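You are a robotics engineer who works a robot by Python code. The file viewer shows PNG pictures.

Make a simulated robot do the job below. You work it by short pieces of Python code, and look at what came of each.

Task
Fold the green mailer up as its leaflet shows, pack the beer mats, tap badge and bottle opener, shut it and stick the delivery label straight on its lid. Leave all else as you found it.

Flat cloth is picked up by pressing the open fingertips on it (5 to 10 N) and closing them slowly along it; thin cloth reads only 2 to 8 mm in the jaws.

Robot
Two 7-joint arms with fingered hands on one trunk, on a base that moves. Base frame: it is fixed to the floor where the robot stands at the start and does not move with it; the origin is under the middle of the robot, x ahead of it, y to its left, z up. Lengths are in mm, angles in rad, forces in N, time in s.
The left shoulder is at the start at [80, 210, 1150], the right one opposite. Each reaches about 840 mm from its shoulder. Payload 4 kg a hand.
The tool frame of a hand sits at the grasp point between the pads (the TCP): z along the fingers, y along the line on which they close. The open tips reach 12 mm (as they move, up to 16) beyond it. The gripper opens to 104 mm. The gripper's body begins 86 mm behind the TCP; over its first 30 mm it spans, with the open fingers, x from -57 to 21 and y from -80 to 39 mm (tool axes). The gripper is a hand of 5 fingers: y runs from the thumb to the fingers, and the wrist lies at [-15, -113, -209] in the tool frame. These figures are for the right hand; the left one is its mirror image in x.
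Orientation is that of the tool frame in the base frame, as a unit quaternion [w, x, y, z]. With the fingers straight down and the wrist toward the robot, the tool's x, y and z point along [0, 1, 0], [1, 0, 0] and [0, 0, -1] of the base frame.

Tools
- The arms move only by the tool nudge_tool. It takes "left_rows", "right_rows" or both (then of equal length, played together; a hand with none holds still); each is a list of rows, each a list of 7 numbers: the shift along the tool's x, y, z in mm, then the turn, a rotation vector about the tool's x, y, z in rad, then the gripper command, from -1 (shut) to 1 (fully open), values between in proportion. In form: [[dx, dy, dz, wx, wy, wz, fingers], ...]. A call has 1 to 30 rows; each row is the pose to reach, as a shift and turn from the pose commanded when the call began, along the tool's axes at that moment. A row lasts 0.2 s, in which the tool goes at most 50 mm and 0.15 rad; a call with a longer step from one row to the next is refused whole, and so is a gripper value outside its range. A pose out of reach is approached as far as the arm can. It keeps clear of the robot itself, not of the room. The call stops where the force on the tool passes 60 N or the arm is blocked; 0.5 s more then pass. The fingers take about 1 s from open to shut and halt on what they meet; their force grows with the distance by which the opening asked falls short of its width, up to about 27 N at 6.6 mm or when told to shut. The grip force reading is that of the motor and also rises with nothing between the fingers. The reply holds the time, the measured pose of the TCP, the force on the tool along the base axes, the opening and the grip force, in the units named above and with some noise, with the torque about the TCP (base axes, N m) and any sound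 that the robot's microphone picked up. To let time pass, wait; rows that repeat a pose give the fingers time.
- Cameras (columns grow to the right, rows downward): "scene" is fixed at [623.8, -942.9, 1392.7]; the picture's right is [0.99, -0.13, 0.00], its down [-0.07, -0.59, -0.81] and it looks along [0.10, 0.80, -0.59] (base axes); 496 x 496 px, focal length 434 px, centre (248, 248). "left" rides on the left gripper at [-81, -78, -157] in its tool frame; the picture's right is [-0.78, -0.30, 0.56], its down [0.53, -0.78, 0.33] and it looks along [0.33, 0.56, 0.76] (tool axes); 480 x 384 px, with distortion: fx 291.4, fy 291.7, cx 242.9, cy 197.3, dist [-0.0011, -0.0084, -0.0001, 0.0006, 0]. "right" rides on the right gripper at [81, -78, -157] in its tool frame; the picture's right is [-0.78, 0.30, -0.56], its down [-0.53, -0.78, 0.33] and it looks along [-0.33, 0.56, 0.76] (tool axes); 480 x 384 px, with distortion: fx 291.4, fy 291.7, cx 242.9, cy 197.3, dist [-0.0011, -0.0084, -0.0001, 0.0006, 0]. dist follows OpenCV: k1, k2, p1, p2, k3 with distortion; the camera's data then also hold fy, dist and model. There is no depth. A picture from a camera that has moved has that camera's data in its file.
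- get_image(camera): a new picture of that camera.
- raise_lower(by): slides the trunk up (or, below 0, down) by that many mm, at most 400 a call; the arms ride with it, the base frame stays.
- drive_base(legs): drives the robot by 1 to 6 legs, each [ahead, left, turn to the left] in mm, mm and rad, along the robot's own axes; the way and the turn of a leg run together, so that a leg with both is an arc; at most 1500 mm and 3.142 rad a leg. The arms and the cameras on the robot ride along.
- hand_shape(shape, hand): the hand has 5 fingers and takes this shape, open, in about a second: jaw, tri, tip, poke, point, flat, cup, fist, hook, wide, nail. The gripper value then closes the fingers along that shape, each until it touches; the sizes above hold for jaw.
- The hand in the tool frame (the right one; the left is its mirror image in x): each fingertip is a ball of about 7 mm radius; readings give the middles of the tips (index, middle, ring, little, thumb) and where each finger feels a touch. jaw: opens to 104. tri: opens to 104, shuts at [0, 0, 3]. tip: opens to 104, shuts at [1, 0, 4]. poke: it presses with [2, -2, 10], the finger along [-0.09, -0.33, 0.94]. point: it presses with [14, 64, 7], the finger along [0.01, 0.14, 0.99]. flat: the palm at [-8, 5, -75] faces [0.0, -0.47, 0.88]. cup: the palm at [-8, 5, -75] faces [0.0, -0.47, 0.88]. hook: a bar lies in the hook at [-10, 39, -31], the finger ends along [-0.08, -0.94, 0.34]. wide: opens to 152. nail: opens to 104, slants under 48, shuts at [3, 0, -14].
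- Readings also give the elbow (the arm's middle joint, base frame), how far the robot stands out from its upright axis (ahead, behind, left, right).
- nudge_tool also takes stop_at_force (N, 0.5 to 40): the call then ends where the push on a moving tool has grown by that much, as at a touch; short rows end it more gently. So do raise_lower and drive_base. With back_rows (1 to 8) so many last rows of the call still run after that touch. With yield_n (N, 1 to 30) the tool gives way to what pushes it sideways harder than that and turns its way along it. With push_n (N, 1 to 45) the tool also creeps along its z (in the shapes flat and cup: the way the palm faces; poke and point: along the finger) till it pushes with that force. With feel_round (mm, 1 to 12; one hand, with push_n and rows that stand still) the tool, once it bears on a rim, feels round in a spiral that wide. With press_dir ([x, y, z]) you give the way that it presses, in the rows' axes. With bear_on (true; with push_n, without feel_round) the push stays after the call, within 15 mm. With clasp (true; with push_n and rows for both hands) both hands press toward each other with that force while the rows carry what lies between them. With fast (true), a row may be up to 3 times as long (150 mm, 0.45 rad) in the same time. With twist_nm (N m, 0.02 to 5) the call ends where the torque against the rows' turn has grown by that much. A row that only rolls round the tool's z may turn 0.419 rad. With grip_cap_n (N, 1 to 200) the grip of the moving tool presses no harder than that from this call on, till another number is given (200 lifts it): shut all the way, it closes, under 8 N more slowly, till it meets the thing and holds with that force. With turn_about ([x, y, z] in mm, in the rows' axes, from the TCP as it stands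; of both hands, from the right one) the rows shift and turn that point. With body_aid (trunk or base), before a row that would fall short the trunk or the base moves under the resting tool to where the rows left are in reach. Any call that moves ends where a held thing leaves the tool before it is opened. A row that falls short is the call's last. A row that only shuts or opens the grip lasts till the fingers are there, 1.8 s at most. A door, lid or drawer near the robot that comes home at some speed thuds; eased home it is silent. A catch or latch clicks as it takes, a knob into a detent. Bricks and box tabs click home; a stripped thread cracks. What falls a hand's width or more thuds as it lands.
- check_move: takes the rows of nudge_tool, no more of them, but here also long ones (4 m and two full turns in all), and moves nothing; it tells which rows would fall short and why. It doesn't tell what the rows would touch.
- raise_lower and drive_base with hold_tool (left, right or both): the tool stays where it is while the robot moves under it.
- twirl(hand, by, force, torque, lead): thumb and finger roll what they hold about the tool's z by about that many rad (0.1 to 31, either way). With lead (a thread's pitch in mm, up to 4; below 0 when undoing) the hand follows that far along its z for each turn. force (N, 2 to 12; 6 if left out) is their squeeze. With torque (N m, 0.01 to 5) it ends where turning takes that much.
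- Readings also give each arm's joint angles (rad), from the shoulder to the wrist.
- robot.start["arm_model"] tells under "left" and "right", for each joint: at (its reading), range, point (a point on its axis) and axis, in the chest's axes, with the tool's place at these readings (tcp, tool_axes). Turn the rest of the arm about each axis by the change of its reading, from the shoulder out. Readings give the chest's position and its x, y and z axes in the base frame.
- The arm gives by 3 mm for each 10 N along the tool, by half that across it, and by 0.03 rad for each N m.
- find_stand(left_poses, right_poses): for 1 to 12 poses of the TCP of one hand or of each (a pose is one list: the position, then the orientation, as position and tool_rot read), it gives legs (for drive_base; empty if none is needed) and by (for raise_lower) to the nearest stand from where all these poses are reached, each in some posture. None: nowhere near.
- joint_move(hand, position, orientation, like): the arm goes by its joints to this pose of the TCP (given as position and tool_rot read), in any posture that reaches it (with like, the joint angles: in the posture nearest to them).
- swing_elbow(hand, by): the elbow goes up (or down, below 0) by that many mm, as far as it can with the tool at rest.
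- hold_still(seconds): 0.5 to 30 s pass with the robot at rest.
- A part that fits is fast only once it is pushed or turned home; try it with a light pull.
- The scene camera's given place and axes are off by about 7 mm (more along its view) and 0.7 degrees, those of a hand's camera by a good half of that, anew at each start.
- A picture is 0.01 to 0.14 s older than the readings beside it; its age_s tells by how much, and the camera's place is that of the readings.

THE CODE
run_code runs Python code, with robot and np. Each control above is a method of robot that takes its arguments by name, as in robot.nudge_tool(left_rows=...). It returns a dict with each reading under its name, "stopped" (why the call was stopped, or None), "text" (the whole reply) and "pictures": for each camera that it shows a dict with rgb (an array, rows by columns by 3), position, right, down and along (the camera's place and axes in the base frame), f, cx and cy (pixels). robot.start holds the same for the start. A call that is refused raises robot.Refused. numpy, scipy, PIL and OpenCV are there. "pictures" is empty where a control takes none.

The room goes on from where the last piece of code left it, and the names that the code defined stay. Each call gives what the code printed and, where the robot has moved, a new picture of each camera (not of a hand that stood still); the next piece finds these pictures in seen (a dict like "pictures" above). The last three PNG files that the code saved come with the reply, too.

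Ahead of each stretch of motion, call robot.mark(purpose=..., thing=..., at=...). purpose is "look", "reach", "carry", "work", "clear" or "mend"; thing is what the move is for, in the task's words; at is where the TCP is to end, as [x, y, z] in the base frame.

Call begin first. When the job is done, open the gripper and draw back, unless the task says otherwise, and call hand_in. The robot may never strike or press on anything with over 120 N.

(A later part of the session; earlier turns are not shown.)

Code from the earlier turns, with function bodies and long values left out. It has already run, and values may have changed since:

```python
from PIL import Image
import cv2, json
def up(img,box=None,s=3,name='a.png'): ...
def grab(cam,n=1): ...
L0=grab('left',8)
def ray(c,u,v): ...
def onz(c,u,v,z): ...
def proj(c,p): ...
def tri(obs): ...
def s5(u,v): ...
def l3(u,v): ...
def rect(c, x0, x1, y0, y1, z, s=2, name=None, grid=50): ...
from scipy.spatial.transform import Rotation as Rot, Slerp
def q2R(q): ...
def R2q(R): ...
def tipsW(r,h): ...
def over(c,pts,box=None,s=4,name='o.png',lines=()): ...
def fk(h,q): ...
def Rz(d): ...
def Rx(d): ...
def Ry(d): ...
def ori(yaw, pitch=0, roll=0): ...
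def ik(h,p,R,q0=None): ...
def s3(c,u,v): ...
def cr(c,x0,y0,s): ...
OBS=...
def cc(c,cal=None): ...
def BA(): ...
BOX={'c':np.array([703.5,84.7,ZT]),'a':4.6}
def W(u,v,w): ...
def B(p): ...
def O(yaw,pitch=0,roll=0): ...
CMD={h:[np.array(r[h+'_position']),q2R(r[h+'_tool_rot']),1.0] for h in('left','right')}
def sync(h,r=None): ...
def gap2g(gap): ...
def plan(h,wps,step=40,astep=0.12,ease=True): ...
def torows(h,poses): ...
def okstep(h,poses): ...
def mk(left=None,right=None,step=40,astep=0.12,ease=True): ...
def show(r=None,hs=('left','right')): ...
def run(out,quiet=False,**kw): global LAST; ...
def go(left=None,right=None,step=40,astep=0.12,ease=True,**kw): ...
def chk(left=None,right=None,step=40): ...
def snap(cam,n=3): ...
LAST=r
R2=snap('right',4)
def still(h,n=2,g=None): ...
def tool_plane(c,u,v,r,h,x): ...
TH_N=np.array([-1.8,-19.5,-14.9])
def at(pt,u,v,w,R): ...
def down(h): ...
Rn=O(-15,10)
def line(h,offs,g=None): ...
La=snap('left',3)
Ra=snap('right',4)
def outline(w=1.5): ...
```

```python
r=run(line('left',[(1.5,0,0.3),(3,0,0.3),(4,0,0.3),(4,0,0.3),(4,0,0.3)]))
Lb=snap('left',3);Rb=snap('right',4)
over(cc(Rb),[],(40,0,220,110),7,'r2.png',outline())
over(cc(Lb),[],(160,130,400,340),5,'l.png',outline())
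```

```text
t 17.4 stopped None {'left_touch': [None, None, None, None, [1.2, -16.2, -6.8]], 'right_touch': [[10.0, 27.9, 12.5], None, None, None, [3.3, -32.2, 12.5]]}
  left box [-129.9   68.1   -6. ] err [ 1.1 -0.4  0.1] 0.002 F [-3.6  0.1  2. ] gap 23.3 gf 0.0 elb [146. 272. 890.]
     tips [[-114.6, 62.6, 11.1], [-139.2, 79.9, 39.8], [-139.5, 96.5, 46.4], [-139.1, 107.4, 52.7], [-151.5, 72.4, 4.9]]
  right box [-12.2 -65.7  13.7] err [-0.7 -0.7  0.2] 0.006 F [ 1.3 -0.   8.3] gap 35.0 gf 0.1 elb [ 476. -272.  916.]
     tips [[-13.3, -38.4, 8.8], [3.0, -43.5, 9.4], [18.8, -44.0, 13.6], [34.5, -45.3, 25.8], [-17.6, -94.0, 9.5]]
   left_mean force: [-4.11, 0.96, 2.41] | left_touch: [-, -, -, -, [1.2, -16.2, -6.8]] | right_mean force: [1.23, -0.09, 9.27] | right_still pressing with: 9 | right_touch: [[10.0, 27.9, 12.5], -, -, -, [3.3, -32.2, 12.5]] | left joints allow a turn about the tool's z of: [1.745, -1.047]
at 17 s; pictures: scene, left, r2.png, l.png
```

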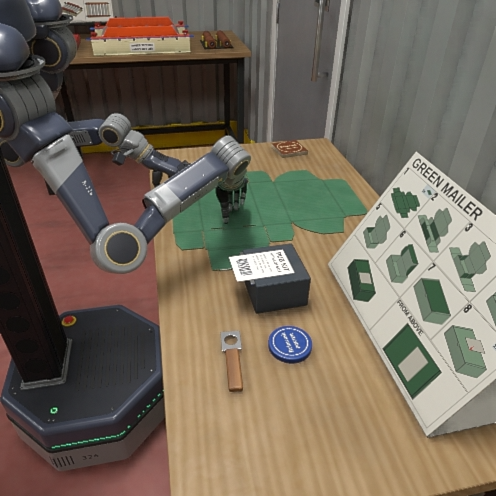

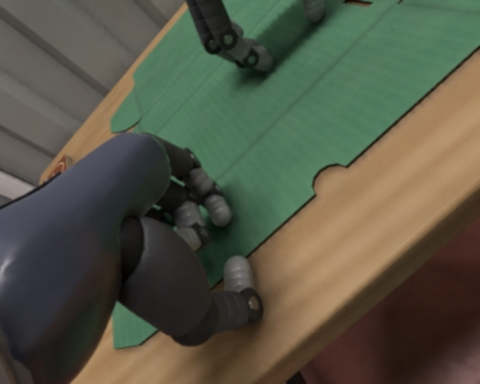

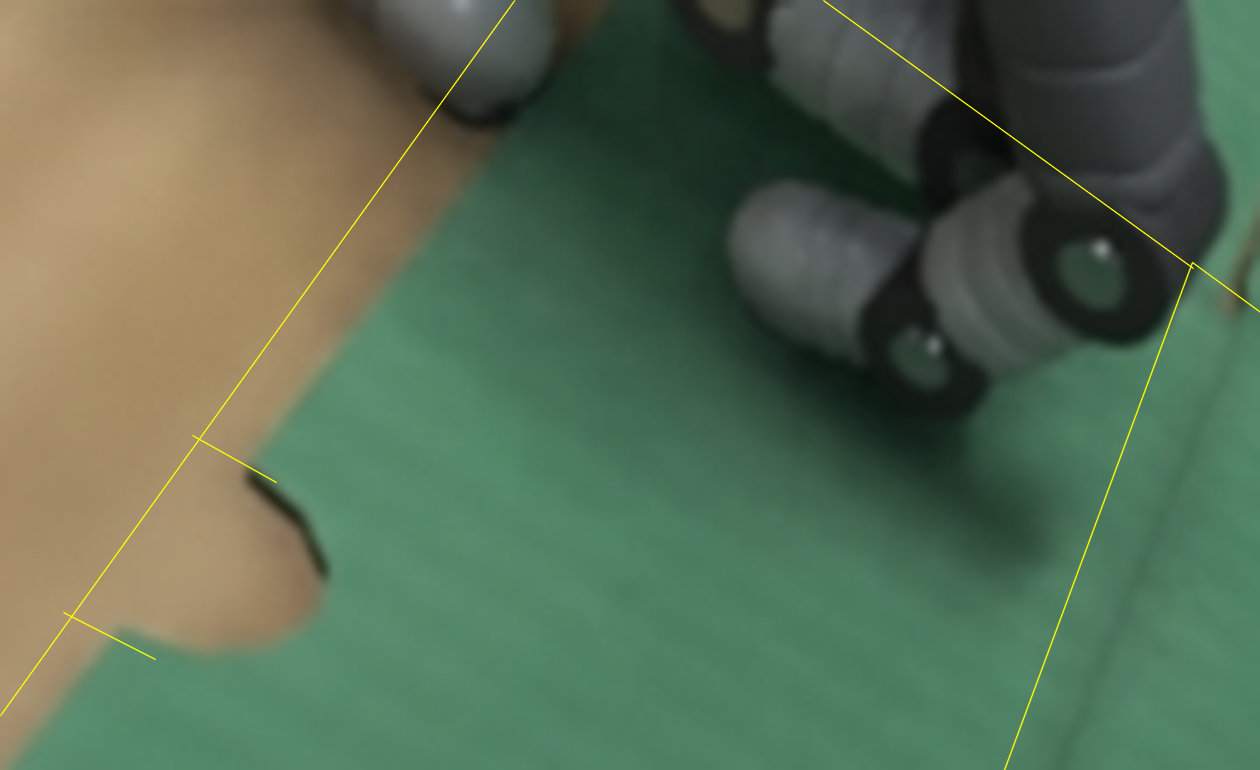

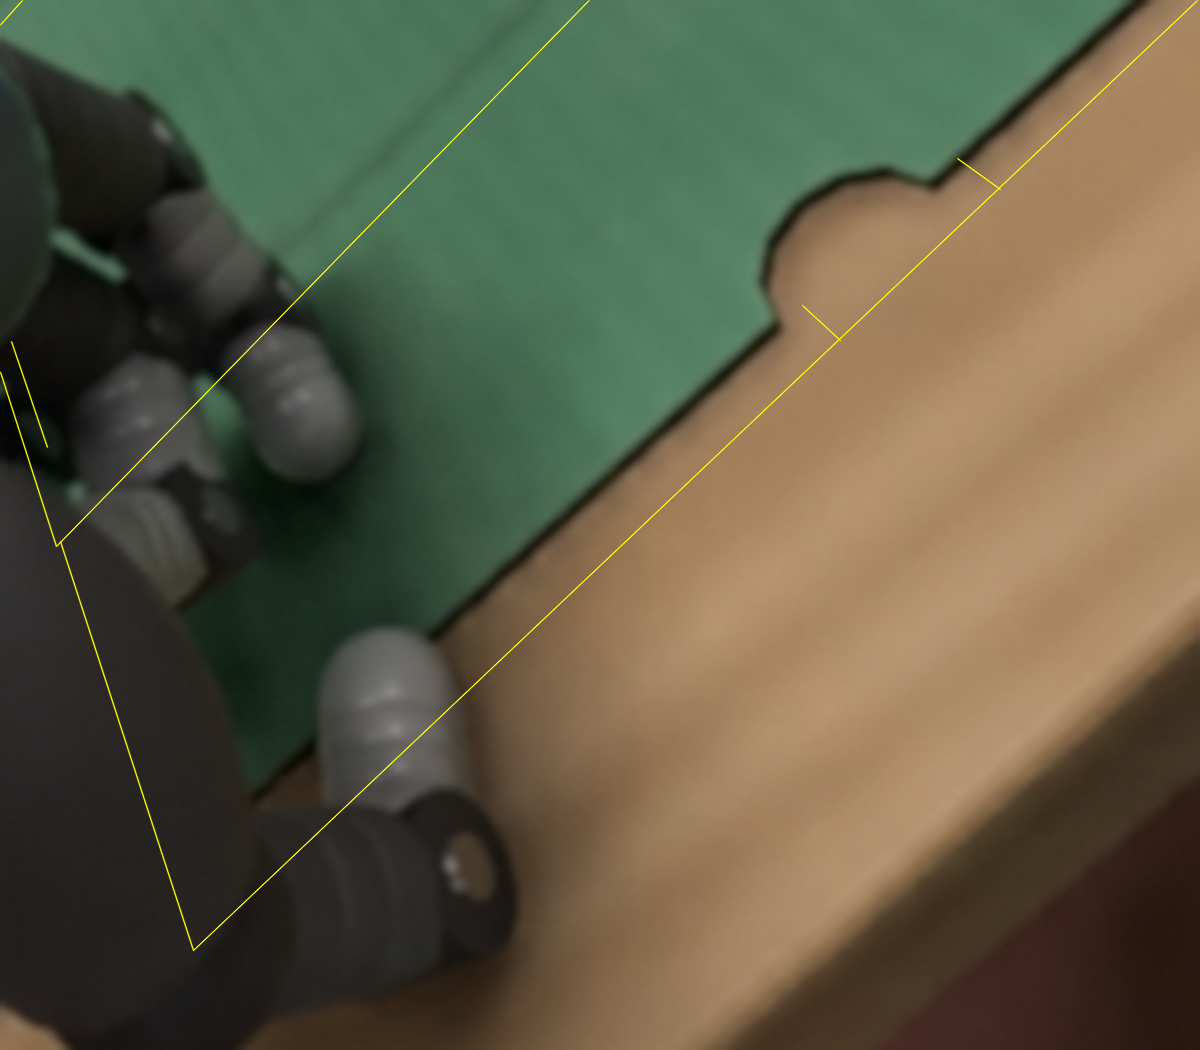

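```python
robot.mark(purpose='work',thing='fold the front wall up',at=W(-126,68,10).tolist())
r=run(line('left',[(0.4,0,2),(0.9,0,4.5),(1.5,0,8),(2.3,0,12),(3.2,0,16)]))
Lb=snap('left',3);Rb=snap('right',4)
over(cc(Rb),[],(0,0,240,160),5,'r2.png',outline())
over(cc(Lb),[],(160,130,400,340),5,'l.png',outline())
```

```text
t 18.9 stopped None {'right_touch': [[10.2, 24.8, 11.9], [-8.2, 22.6, 12.6], None, None, [3.1, -28.5, 11.3]]}
  left box [-124.6   67.4    9.6] err [ 3.2 -1.  -0.3] 0.003 F [-0.  -0.3  0. ] gap 22.4 gf 0.0 elb [153. 268. 884.]
     tips [[-109.4, 61.8, 26.7], [-133.9, 79.2, 55.4], [-134.1, 95.8, 62.0], [-133.7, 106.7, 68.3], [-146.3, 70.4, 21.0]]
  right box [-11.6 -66.6  12.4] err [ 0.  -1.6 -1.1] 0.007 F [ 0.1 -1.  10.5] gap 34.9 gf 0.0 elb [ 476. -272.  916.]
     tips [[-13.7, -42.6, 9.2], [3.3, -44.4, 8.6], [19.4, -44.9, 12.3], [35.1, -46.1, 24.5], [-15.6, -90.5, 9.1]]
   right_still pressing with: 9 | right_touch: [[10.2, 24.8, 11.9], [-8.2, 22.6, 12.6], -, -, [3.1, -28.5, 11.3]] | left joints allow a turn about the tool's z of: [1.745, -1.222]
at 19 s; pictures: scene, left, r2.png, l.png
```

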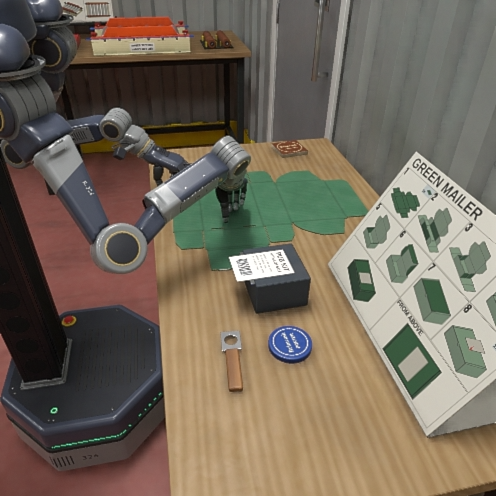

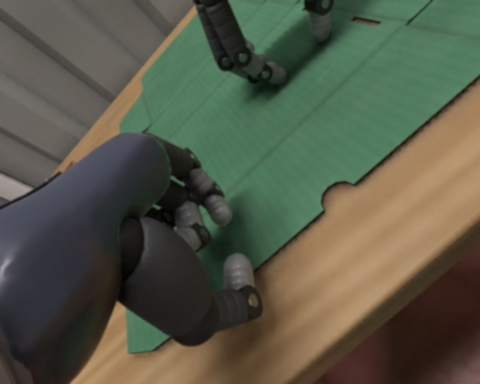

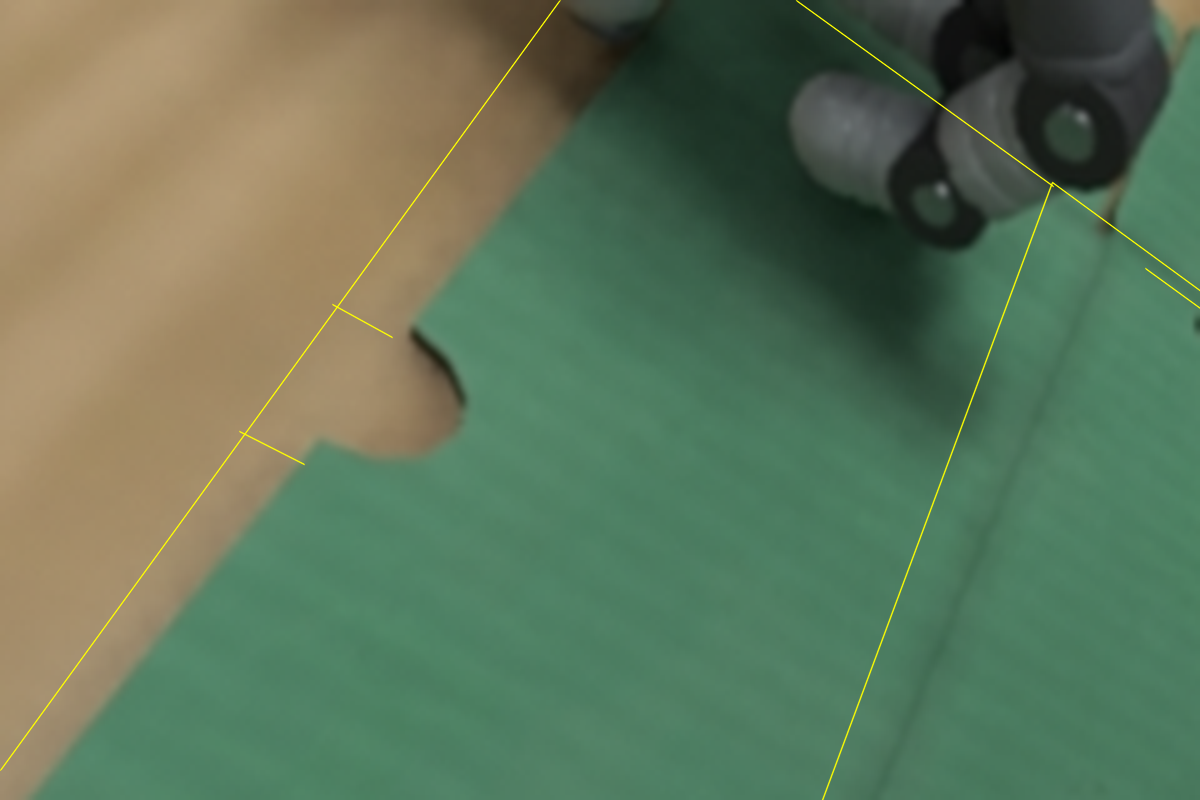

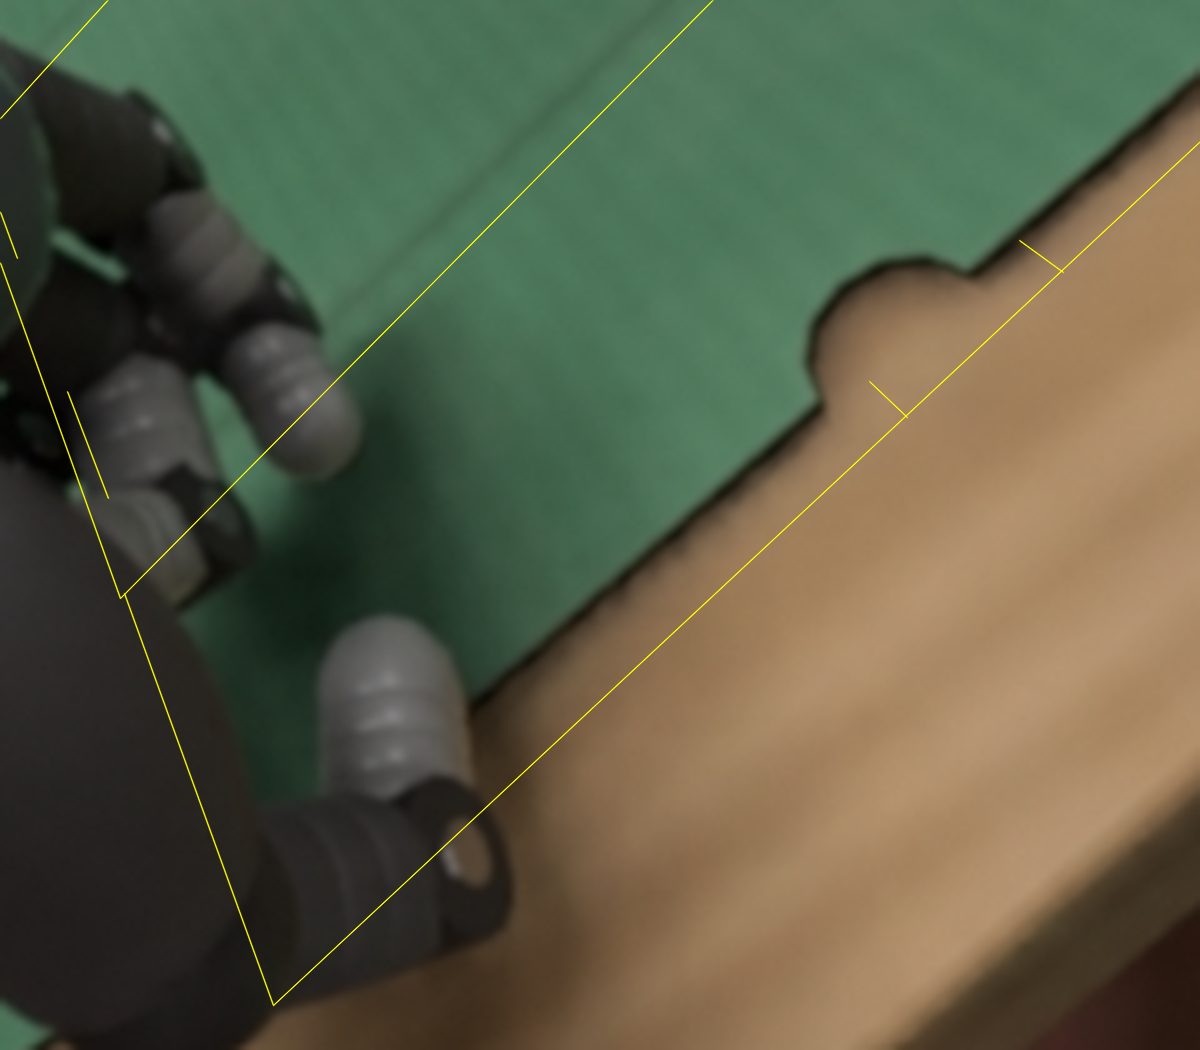

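```python
lb=cr(cc(Lb),160,130,5); rb=cr(cc(Rb),0,0,5)
for a,b in [((822,405),(412,327)),((972,272),(318,440))]:
    p,e=tri([lb(*a),rb(*b)]); print(np.round(B(p),1),e)
def rectB(c,u0,u1,v0,v1,w,s=2,name=None,grid=20,lines=()):
    vs=np.arange(v1,v0,-1/s); us=np.arange(u1,u0,-1/s); V,U=np.meshgrid(vs,us)
    P=np.stack([U,V,np.full_like(U,w)],-1)@Rz(BOX['a']).T+BOX['c']
    uv=proj(cc(c),P).astype(np.float32)
    im=np.clip(cv2.remap(np.asarray(c['rgb']).astype(np.float32),uv[...,0],uv[...,1],cv2.INTER_CUBIC),0,255).astype(np.uint8).copy()
    for u in np.arange(np.ceil(u0/grid)*grid,u1,grid):
        r=int((u1-u)*s); cv2.putText(im,str(int(u)),(2,r+4),0,0.4,(255,255,0),1)
        for v in np.arange(np.ceil(v0/grid)*grid,v1,grid): cv2.drawMarker(im,(int((v1-v)*s),r),(255,0,0),0,4,1)
    for v in np.arange(np.ceil(v0/grid)*grid,v1,grid*(2 if s*grid<45 else 1)): cv2.putText(im,str(int(v)),(int((v1-v)*s)-10,12),0,0.4,(255,255,0),1)
    for l in lines:
        pts=np.array([[(v1-p[1])*s,(u1-p[0])*s] for p in l]).round().astype(np.int32); cv2.polylines(im,[pts],False,(255,255,0),1,cv2.LINE_AA)
    if name: Image.fromarray(im).save(name)
    return im
rectB(L0,-170,390,-290,290,1.5,2.5,'a.png')
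rectB(R2,-170,170,-180,290,1.5,3,'b.png')
```

```text
[-143.5   16.4    0.7] [1.2, 1.2]
[-144.6   -6.3    1.3] [1.2, 1.2]
at 19 s; pictures: a.png, b.png
```

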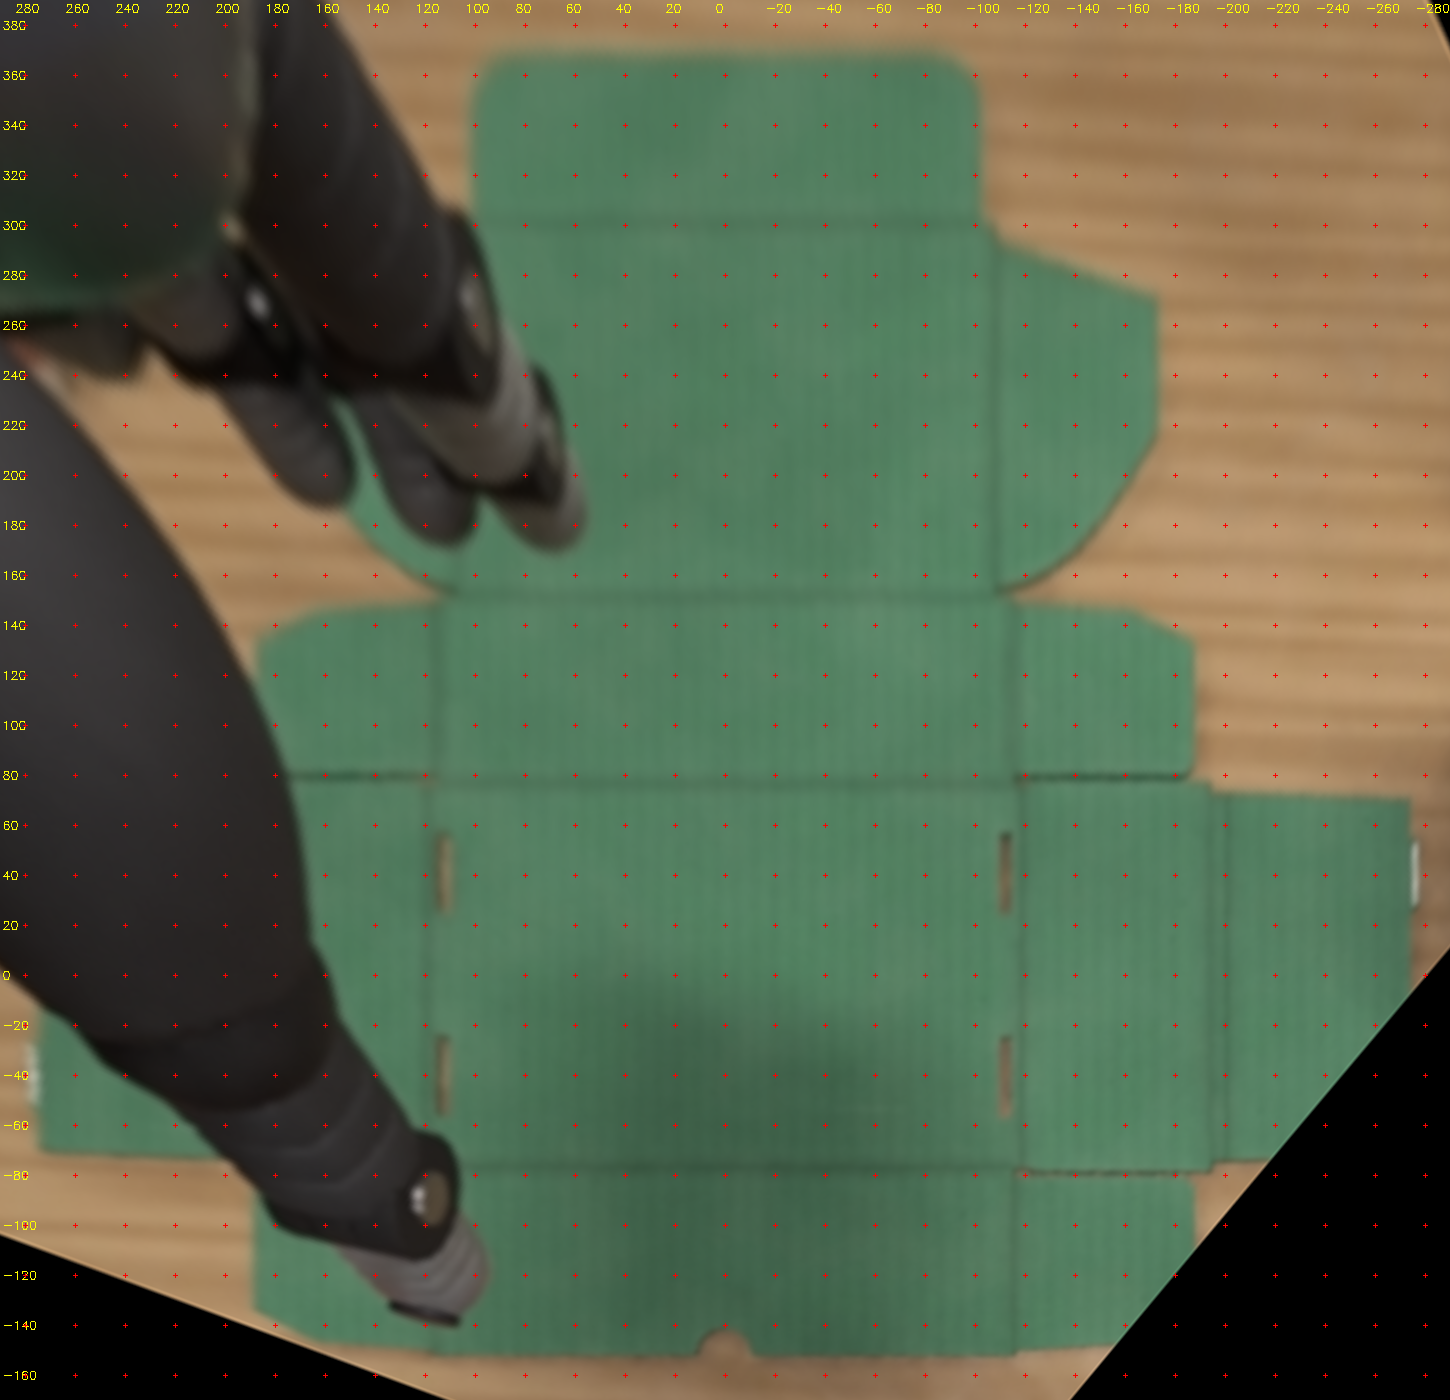

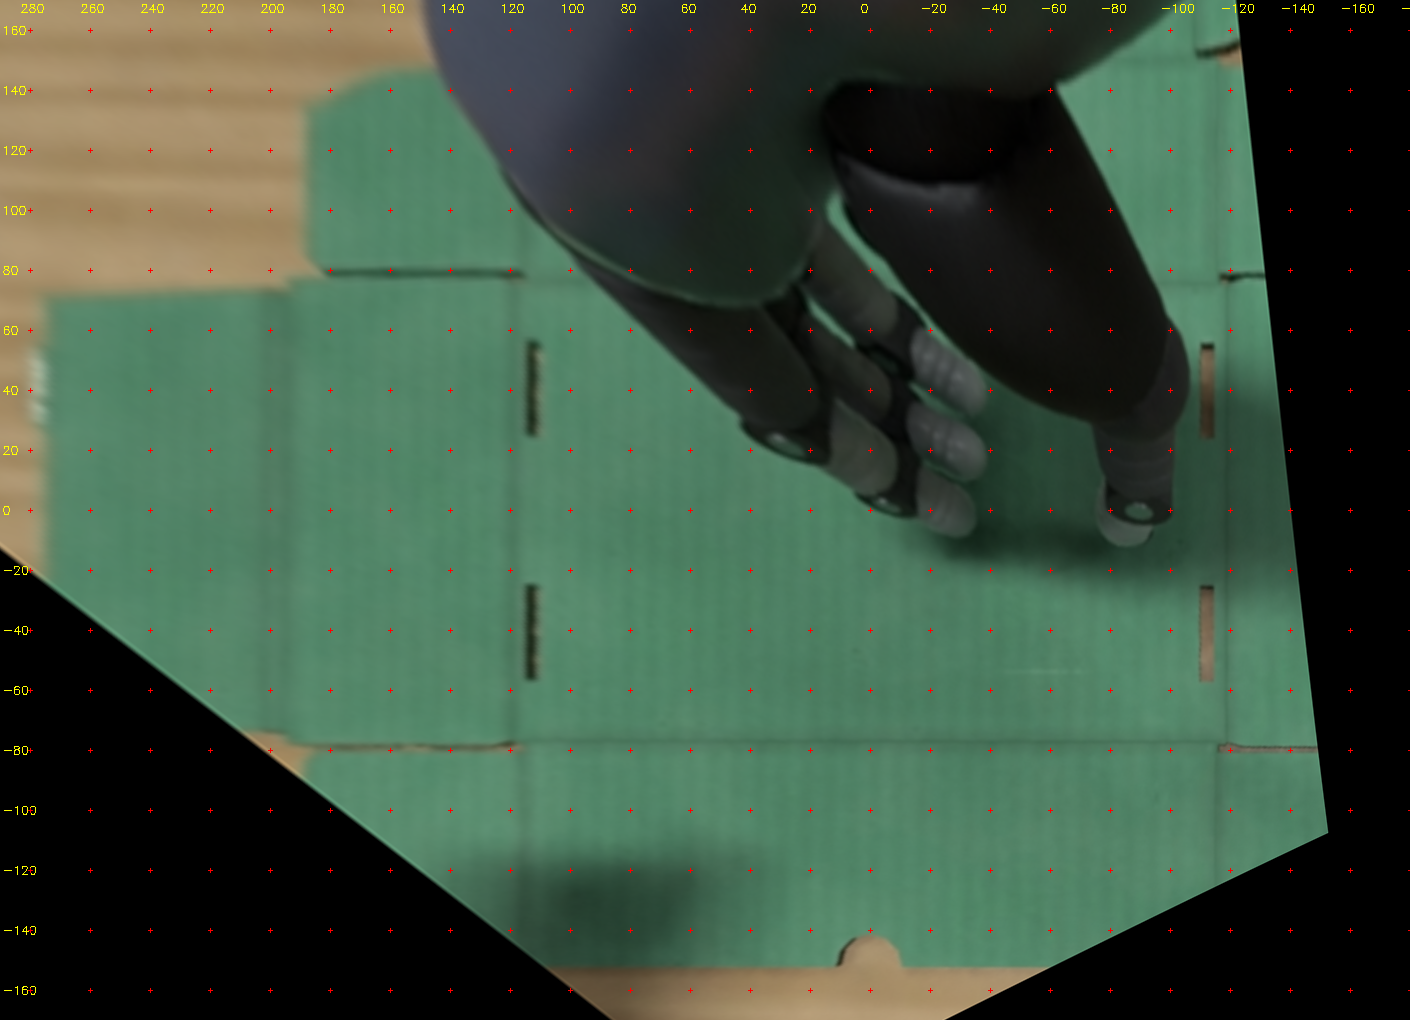

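```python
from scipy.optimize import minimize
def Tm(R=None,t=(0,0,0)):
    T=np.eye(4); T[:3,:3]=np.eye(3) if R is None else R; T[:3,3]=t; return T
def hinge(p,ax,deg):
    R=Rot.from_rotvec(np.array(ax,float)*np.radians(deg)).as_matrix(); p=np.array([p[0],p[1],0.]); return Tm(R,p-R@p)
ANG={k:0. for k in 'F Bk lid tuck wL wR eFL eFR eBL eBR sL sR bL bR iL iR'.split()}
def panels(A):
    P={}; I=np.eye(4)
    P['base']=(I,[(-77,-118.5),(-77,118.5),(77,118.5),(77,-118.5)])
    TF=hinge((-77,0),(0,1,0),A['F']); P['F']=(TF,[(-77,-115.5),(-152,-115.5),(-152,-11),(-144,-8),(-141,0),(-144,8),(-152,11),(-152,115.5),(-77,115.5)])
    TB=hinge((77,0),(0,-1,0),A['Bk']); P['Bk']=(TB,[(77,-115.5),(150,-115.5),(152,-108),(152,108),(150,115.5),(77,115.5)])
    TL=TB@hinge((152,0),(0,-1,0),A['lid']); P['lid']=(TL,[(152,-108),(301.5,-108),(301.5,108),(152,108)])
    P['tuck']=(TL@hinge((301.5,0),(0,-1,0),A['tuck']),[(301.5,-103),(352,-102),(364,-96),(369,-84),(369,84),(364,96),(352,102),(301.5,103)])
    for s,n in((1,'L'),(-1,'R')):
        m=lambda l:[(a,s*b) for a,b in l]
        P['w'+n]=(TL@hinge((0,s*108),(s,0,0),A['w'+n]),m([(295,108),(271,173),(218,173),(190,156),(168,138),(157,121),(153,108)]))
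        ear=[(80,115.5),(80,183),(85,188),(134,188),(146,164),(150,115.5)]
        P['eB'+n]=(TB@hinge((0,s*115.5),(s,0,0),A['eB'+n]),m(ear))
        P['eF'+n]=(TF@hinge((0,s*115.5),(s,0,0),A['eF'+n]),m([(-a,b) for a,b in ear]))
        TS=hinge((0,s*118.5),(s,0,0),A['s'+n]); P['s'+n]=(TS,m([(-77.5,118.5),(-77.5,194),(77.5,194),(77.5,118.5)]))
        Tb=TS@hinge((0,s*194),(s,0,0),A['b'+n]); P['b'+n]=(Tb,m([(-74,194),(-74,201),(74,201),(74,194)]))
        P['i'+n]=(Tb@hinge((0,s*201),(s,0,0),A['i'+n]),m([(-74,201),(-71,274),(71,274),(74,201)]))
    return P
def ptB(name,uv,A=None):
    T=panels(ANG if A is None else A)[name][0]; return (T@np.array([uv[0],uv[1],0,1.]))[:3]
def polysW(A,pose=(0,0,0,0)):
    out={}
    for k,(T,l) in panels(A).items():
        p=np.c_[np.array(l,float),np.zeros(len(l)),np.ones(len(l))]@T.T
        out[k]=(p[:,:3]@Rz(pose[2]).T+[pose[0],pose[1],0.5+pose[3]])@Rz(BOX['a']).T+BOX['c']
    return out
def clipnear(c,p,zn=25):
    d=(p-c['position'])@c['along']
    if d.min()>zn: return p
    o=[]
    for i in range(len(p)):
        j=(i+1)%len(p)
        if d[i]>zn:o.append(p[i])
        if (d[i]>zn)!=(d[j]>zn): o.append(p[i]+(p[j]-p[i])*(zn-d[i])/(d[j]-d[i]))
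    return np.array(o)
def pin(c,p):
    q=p-c['position']; Z=q@c['along']; return np.stack([c['cx']+c['f']*(q@c['right'])/Z,c['cy']+c.get('fy',c['f'])*(q@c['down'])/Z],-1)
def masks(c):
    im=c['rgb'].astype(float); R_,G_,B_=im[...,0],im[...,1],im[...,2]; s=(G_-R_)/(G_+R_+8)
    gr=(s>0.10)&(G_>B_*1.1)&(G_>30); bg=((s<-0.04)&(R_>B_*1.25)&(R_>55))
    return gr,bg
def sil(c,PW):
    h,w=c['rgb'].shape[:2]; m=np.zeros((h*2,w*2),np.uint8)
    for p in PW.values():
        p=clipnear(c,p)
        if len(p)>2: cv2.fillPoly(m,[np.round((np.clip(pin(c,p),-3000,3000)*2+0.5)*16).astype(np.int32)],255,8,4)
    return cv2.resize(m,(w,h),interpolation=cv2.INTER_AREA)/255.
def fit(cams,keys=(),pose=True,apply=True,step=8):
    cs=[cc(c) for c in cams]; ms=[masks(c) for c in cs]; np_=3 if pose else 0
    def un(x):
        A=dict(ANG); A.update({k:ANG[k]+v for k,v in zip(keys,x[np_:])}); return A,(tuple(x[:3]*[1,1,.4])+(0,) if pose else (0,0,0,0))
    def f(x):
        PW=polysW(*un(x)); t=0
        for c,(g,b) in zip(cs,ms):
            m=sil(c,PW); t+=((1-m)[g].sum()+m[b].sum())*(4 if c['cam']=='scene' else 1)
        return t
    n=np_+len(keys); x=np.zeros(n); c0=f(x)
    for s in(step,step/3):
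        r=minimize(f,x,method='Nelder-Mead',options={'initial_simplex':np.vstack([x,x+np.diag([s/2]*np_+[s]*len(keys))]),'xatol':.1,'fatol':1,'maxfev':120*n}); x=r.x
    A,ps=un(x); print('fit',round(c0),'->',round(r.fun),'pose',np.round(ps[:3],1),{k:round(A[k],1) for k in keys})
    if apply: ANG.update(A); BOX['c']=W(ps[0],ps[1],0); BOX['a']+=ps[2]
def ov(c,name,box=None,s=3,pts=()):
    c=cc(c); ls=[]
    for p in polysW(ANG).values():
        p=clipnear(c,p,60)
        if len(p)>2: ls.append(list(p)+[p[0]])
    im=Image.fromarray(np.clip(c['rgb'],0,255).astype(np.uint8)); box=box or (0,0,im.width,im.height)
    im=im.crop(box); im=np.array(im.resize((int(im.width*s),int(im.height*s)),Image.LANCZOS))
    for l in ls: cv2.polylines(im,[np.round((pin(c,np.array(l))+.5-box[:2])*s).astype(np.int32)],False,(255,255,0),1,cv2.LINE_AA)
    for p in pts: cv2.drawMarker(im,tuple(np.round((proj(c,p)+.5-box[:2])*s).astype(int).tolist()),(255,0,0),0,9,1)
    Image.fromarray(im).save(name)
BOX0=dict(BOX)
Sb=snap('scene',3)
fit([Sb,Lb,Rb]); print(BOX)
fit([Lb,Rb],['F'],pose=False,apply=False,step=3)
ov(Sb,'s.png',(150,140,380,290),5);ov(Lb,'l.png',None,2);ov(Rb,'r.png',None,2)
```

```text
fit 26985 -> 17214 pose [ 7.6 -3.2 -3. ] {}
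{'c': array([711.7594346 ,  85.41303542, 782.        ]), 'a': np.float64(1.576580979778885)}
fit 1270 -> 1074 pose [0 0 0] {'F': np.float64(1.0)}
at 19 s; pictures: s.png, l.png, r.png
```

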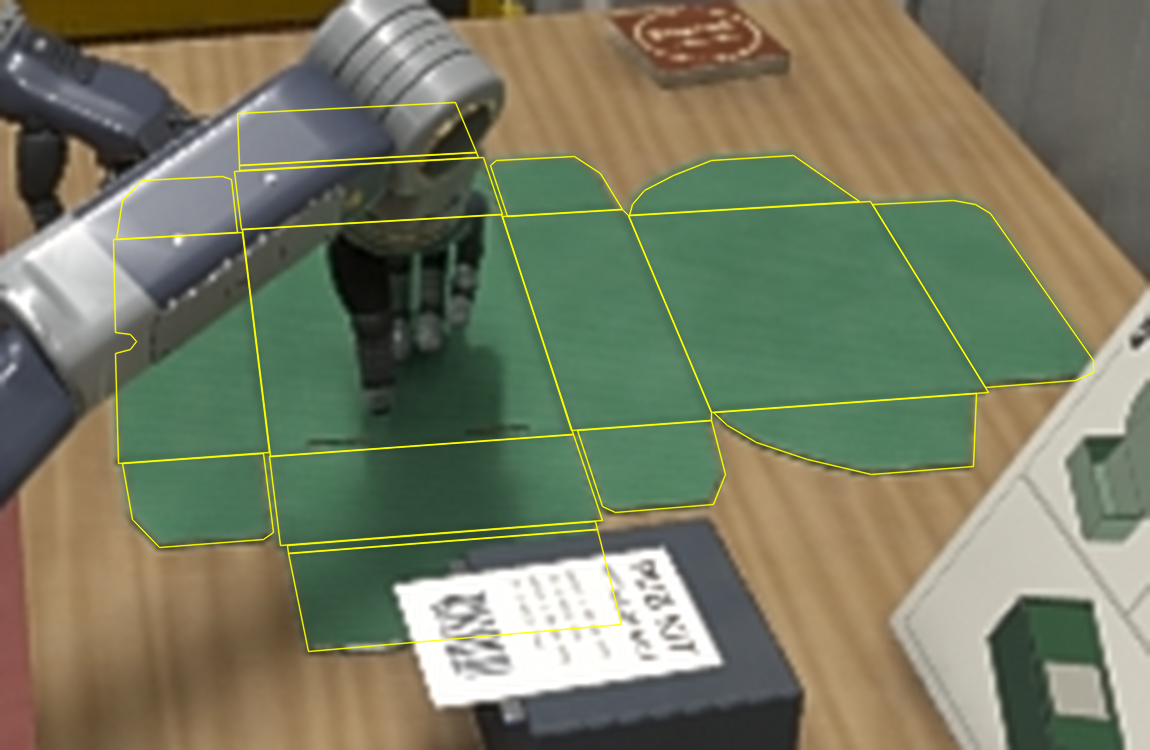

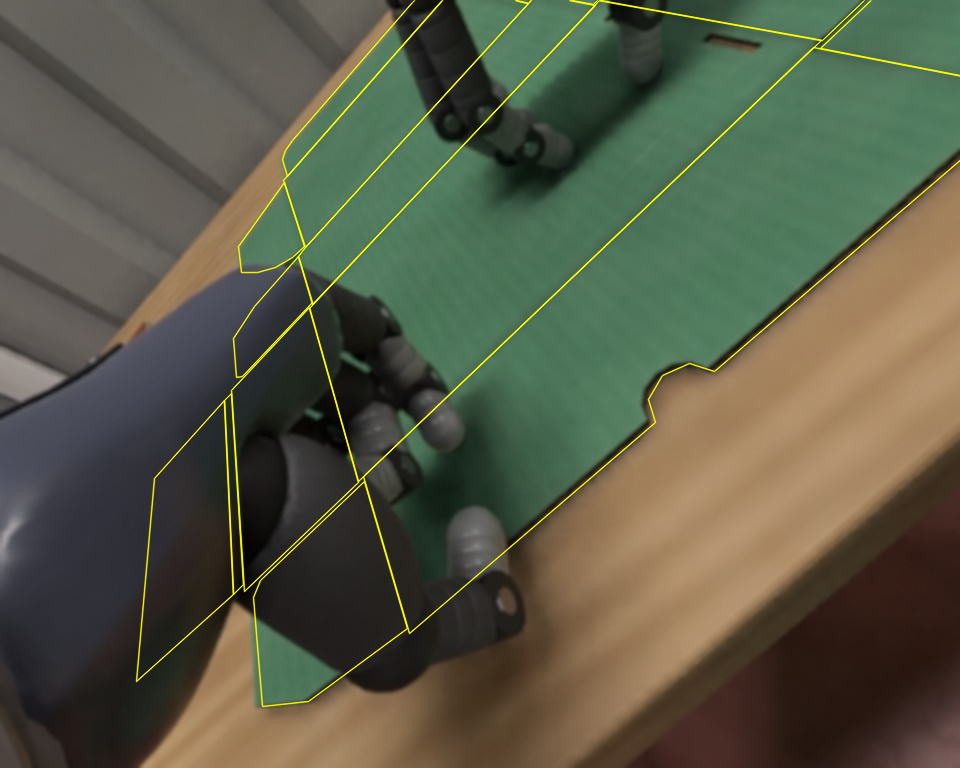

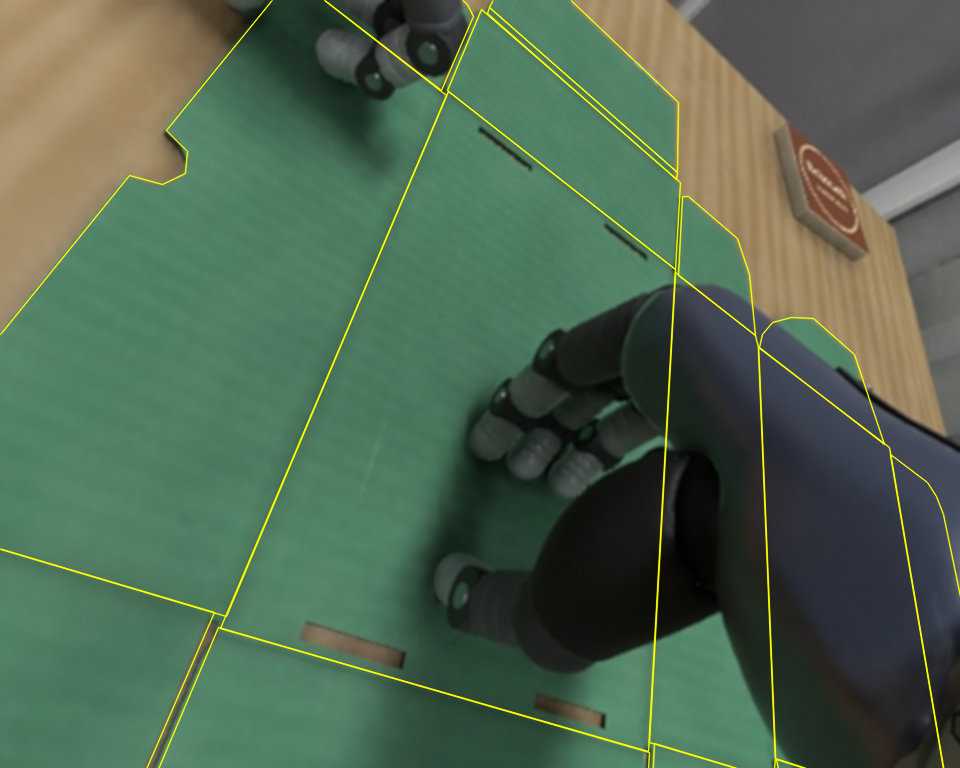

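```python
sync('right');sync('left')
robot.mark(purpose='work',thing='hold the mailer base down',at=CMD['right'][0].tolist())
r=run(still('right',5),push_n=20,bear_on=True,quiet=True)
Rn=O(-10,8)
robot.mark(purpose='mend',thing='get under the front wall again',at=at(TH_N,-154,38,5,Rn).tolist())
go(left=[(at(TH_N,-164,48,13,Rn),Rn),(at(TH_N,-166,38,6,Rn),Rn)],step=14,astep=0.06)
u0=B(tipsW(LAST,'left')[4])[0]; d=-154.5-u0
r=run(line('left',[(0,0,0)]*2+[(d*k/6,0,0) for k in (1,2,3,4,5,6,6)]),push_n=3,press_dir=down('left'))
Lb=snap('left',3);Rb=snap('right',4)
ov(Rb,'r.png',(0,0,240,160),5);ov(Lb,'l.png',(160,130,400,340),5)
```

```text
t 21.3 stopped None {'right_touch': [[9.9, 25.1, 11.9], None, None, None, [3.9, -28.7, 12.3]]}
  left box [-145.1   35.9   -5.4] err [-0.5 -0.2  0.6] 0.001 F [-0.2  0.5 -0.3] gap 22.7 gf 0.1 elb [165. 270. 878.]
     tips [[-128.8, 31.6, 11.1], [-153.8, 46.6, 40.8], [-155.3, 63.1, 47.5], [-155.6, 73.9, 53.9], [-166.6, 36.9, 6.8]]
  right box [-15.1 -63.6  12.6] err [0.3 0.5 0.5] 0.006 F [-0.4 -1.3 21. ] gap 33.7 gf 0.1 elb [ 477. -268.  915.]
     tips [[-18.1, -39.3, 8.5], [-1.4, -40.6, 8.9], [14.7, -40.3, 12.6], [30.4, -40.7, 24.9], [-17.8, -87.7, 9.2]]
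   right_still pressing with: 20 | right_touch: [[9.9, 25.1, 11.9], -, -, -, [3.9, -28.7, 12.3]] | left joints allow a turn about the tool's z of: [1.92, -1.047]
resync left [-2.7 -0.2  0.7]
t 23.6 stopped None {'left_touch': [None, None, None, None, [0.0, -20.3, -6.0]], 'right_touch': [[10.3, 27.1, 11.6], None, None, None, [4.0, -29.6, 11.7]]}
  left box [-135.2   35.9   -5.3] err [0. 0. 0.] 0.0 F [-8.3  0.   5.3] gap 24.1 gf 0.0 elb [179. 267. 875.]
     tips [[-118.9, 31.6, 11.1], [-143.8, 46.6, 40.9], [-145.2, 63.1, 47.7], [-145.5, 74.0, 54.0], [-157.8, 36.5, 5.3]]
  right box [-15.3 -61.   13.2] err [0.  3.1 1.1] 0.007 F [ 2.   2.1 19.2] gap 37.7 gf 0.0 elb [ 476. -269.  910.]
     tips [[-19.1, -34.4, 9.1], [-1.5, -38.0, 9.6], [14.5, -37.8, 13.3], [30.2, -38.3, 25.6], [-18.7, -87.5, 9.8]]
   left_touch: [-, -, -, -, [0.0, -20.3, -6.0]] | right_still pressing with: 20 | right_touch: [[10.3, 27.1, 11.6], -, -, -, [4.0, -29.6, 11.7]] | left joints allow a turn about the tool's z of: [4.712, -1.047]
at 24 s; pictures: scene, left, r.png, l.png
```

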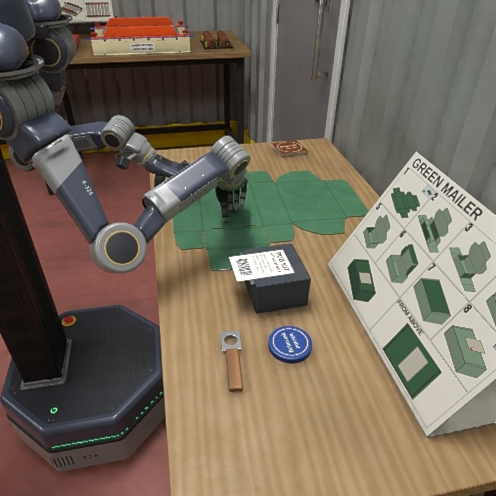

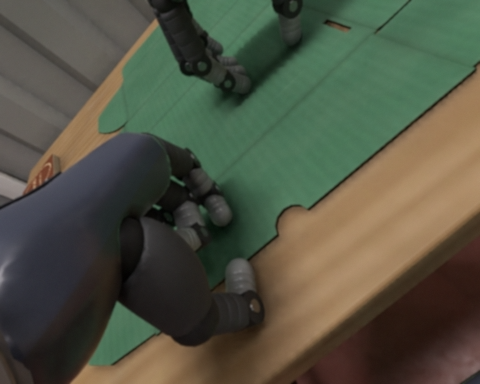

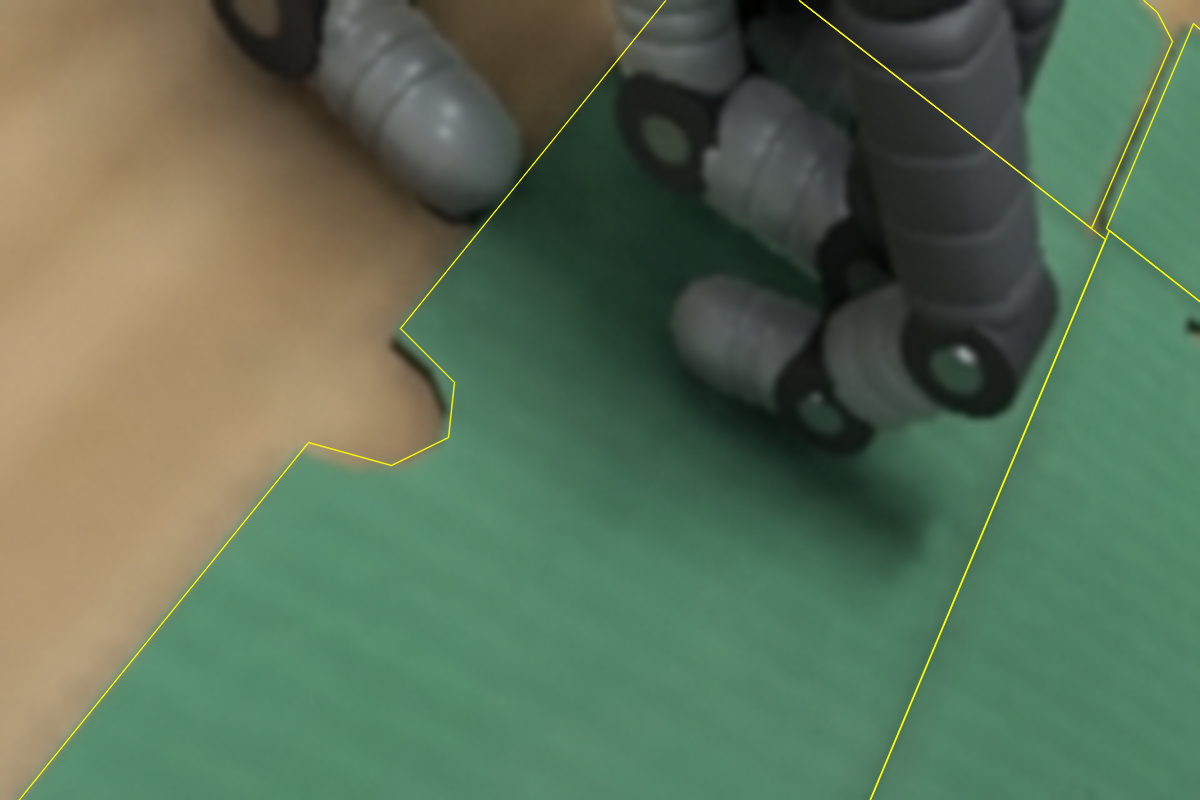

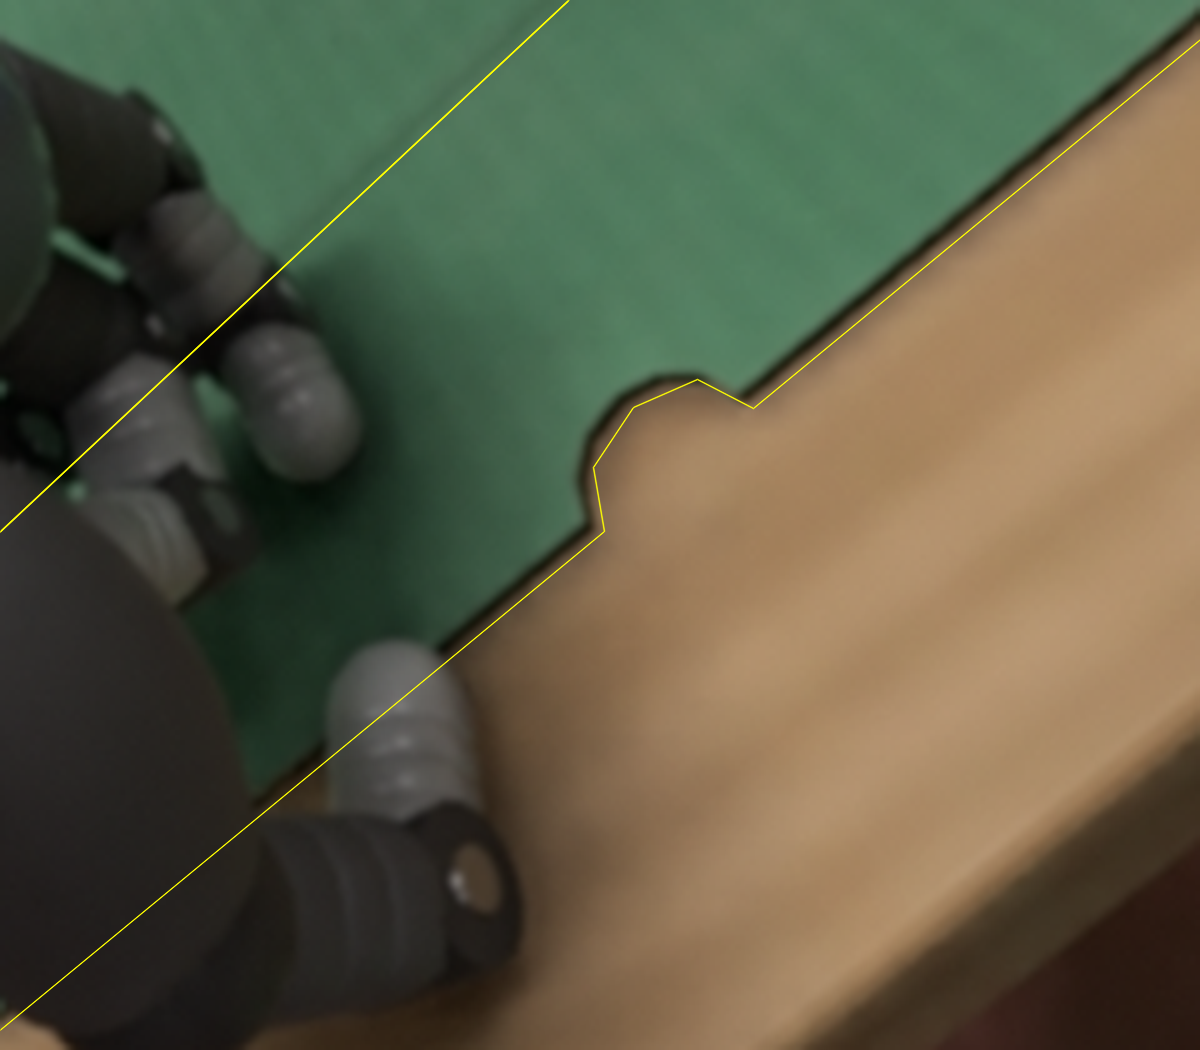

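```python
def arc_rows(h,hp,ax,degs,rotfrac=0.4,tool_pt=None,dr=0,slide=(0,0,0),g=None):
    # carry the tool point round a hinge (box frame), turning the hand by a part of the angle
    p,R,g0=CMD[h]; tp=np.asarray(tool_pt,float); q=B(p+R@tp); hp=np.array(hp,float); ax=np.array(ax,float); out=[]
    rel=q-hp; par=ax*(rel@ax); per=rel-par
    for d in degs:
        f=d/degs[-1]; Rr=Rot.from_rotvec(ax*np.radians(d)).as_matrix()
        q2=hp+par+Rr@per*(1+dr*f/np.linalg.norm(per))+np.array(slide)*f
        R2=Rot.from_rotvec(Rz(BOX['a'])@ax*np.radians(d*rotfrac)).as_matrix()@R
        out.append((W(*q2)-R2@tp,R2,g0 if g is None else g0+(g-g0)*f))
    return {h:out}
NAIL=np.array([0,-15.5,-8.5])
print(B(CMD['left'][0]+CMD['left'][1]@NAIL))
robot.mark(purpose='work',thing='fold the front wall up',at=W(-120,36,42).tolist())
r=run(arc_rows('left',(-77,0,-0.5),(0,1,0),[1.5,4,8,13,18,24,30,35],0.35,NAIL))
Lb=snap('left',3);Rb=snap('right',4);Sb=snap('scene',3)
fit([Sb,Lb,Rb],['F'],step=16)
ov(Rb,'r.png',None,2);ov(Lb,'l.png',None,2)
```

```text
[-151.47944209   38.80459961    1.01591563]
t 25.7 stopped None {'right_touch': [[10.2, 25.7, 12.5], [-8.5, 23.1, 12.2], None, None, [4.8, -28.8, 11.2]]}
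  left box [-121.    36.4   31.7] err [ 1.6  0.6 -2.1] 0.002 F [-1.   0.1  0.1] gap 22.7 gf 0.1 elb [285. 273. 850.]
     tips [[-101.6, 32.2, 44.3], [-119.6, 47.1, 78.7], [-119.6, 63.6, 85.6], [-118.5, 74.4, 91.9], [-138.8, 38.1, 48.2]]
  right box [-13.9 -63.   13.8] err [1.5 1.2 1.7] 0.007 F [ 1.3 -0.2 17.8] gap 37.4 gf 0.1 elb [ 476. -272.  912.]
     tips [[-16.5, -37.6, 10.0], [0.1, -40.0, 9.6], [15.8, -39.6, 13.9], [31.5, -40.0, 26.2], [-16.5, -88.6, 10.7]]
   right_still pressing with: 20 | right_touch: [[10.2, 25.7, 12.5], [-8.5, 23.1, 12.2], -, -, [4.8, -28.8, 11.2]] | left joints allow a turn about the tool's z of: [4.189, -0.698]
fit 20343 -> 17179 pose [ 2.8  0.4 -1.1] {'F': np.float64(2.2)}
at 26 s; pictures: scene, left, r.png, l.png
```

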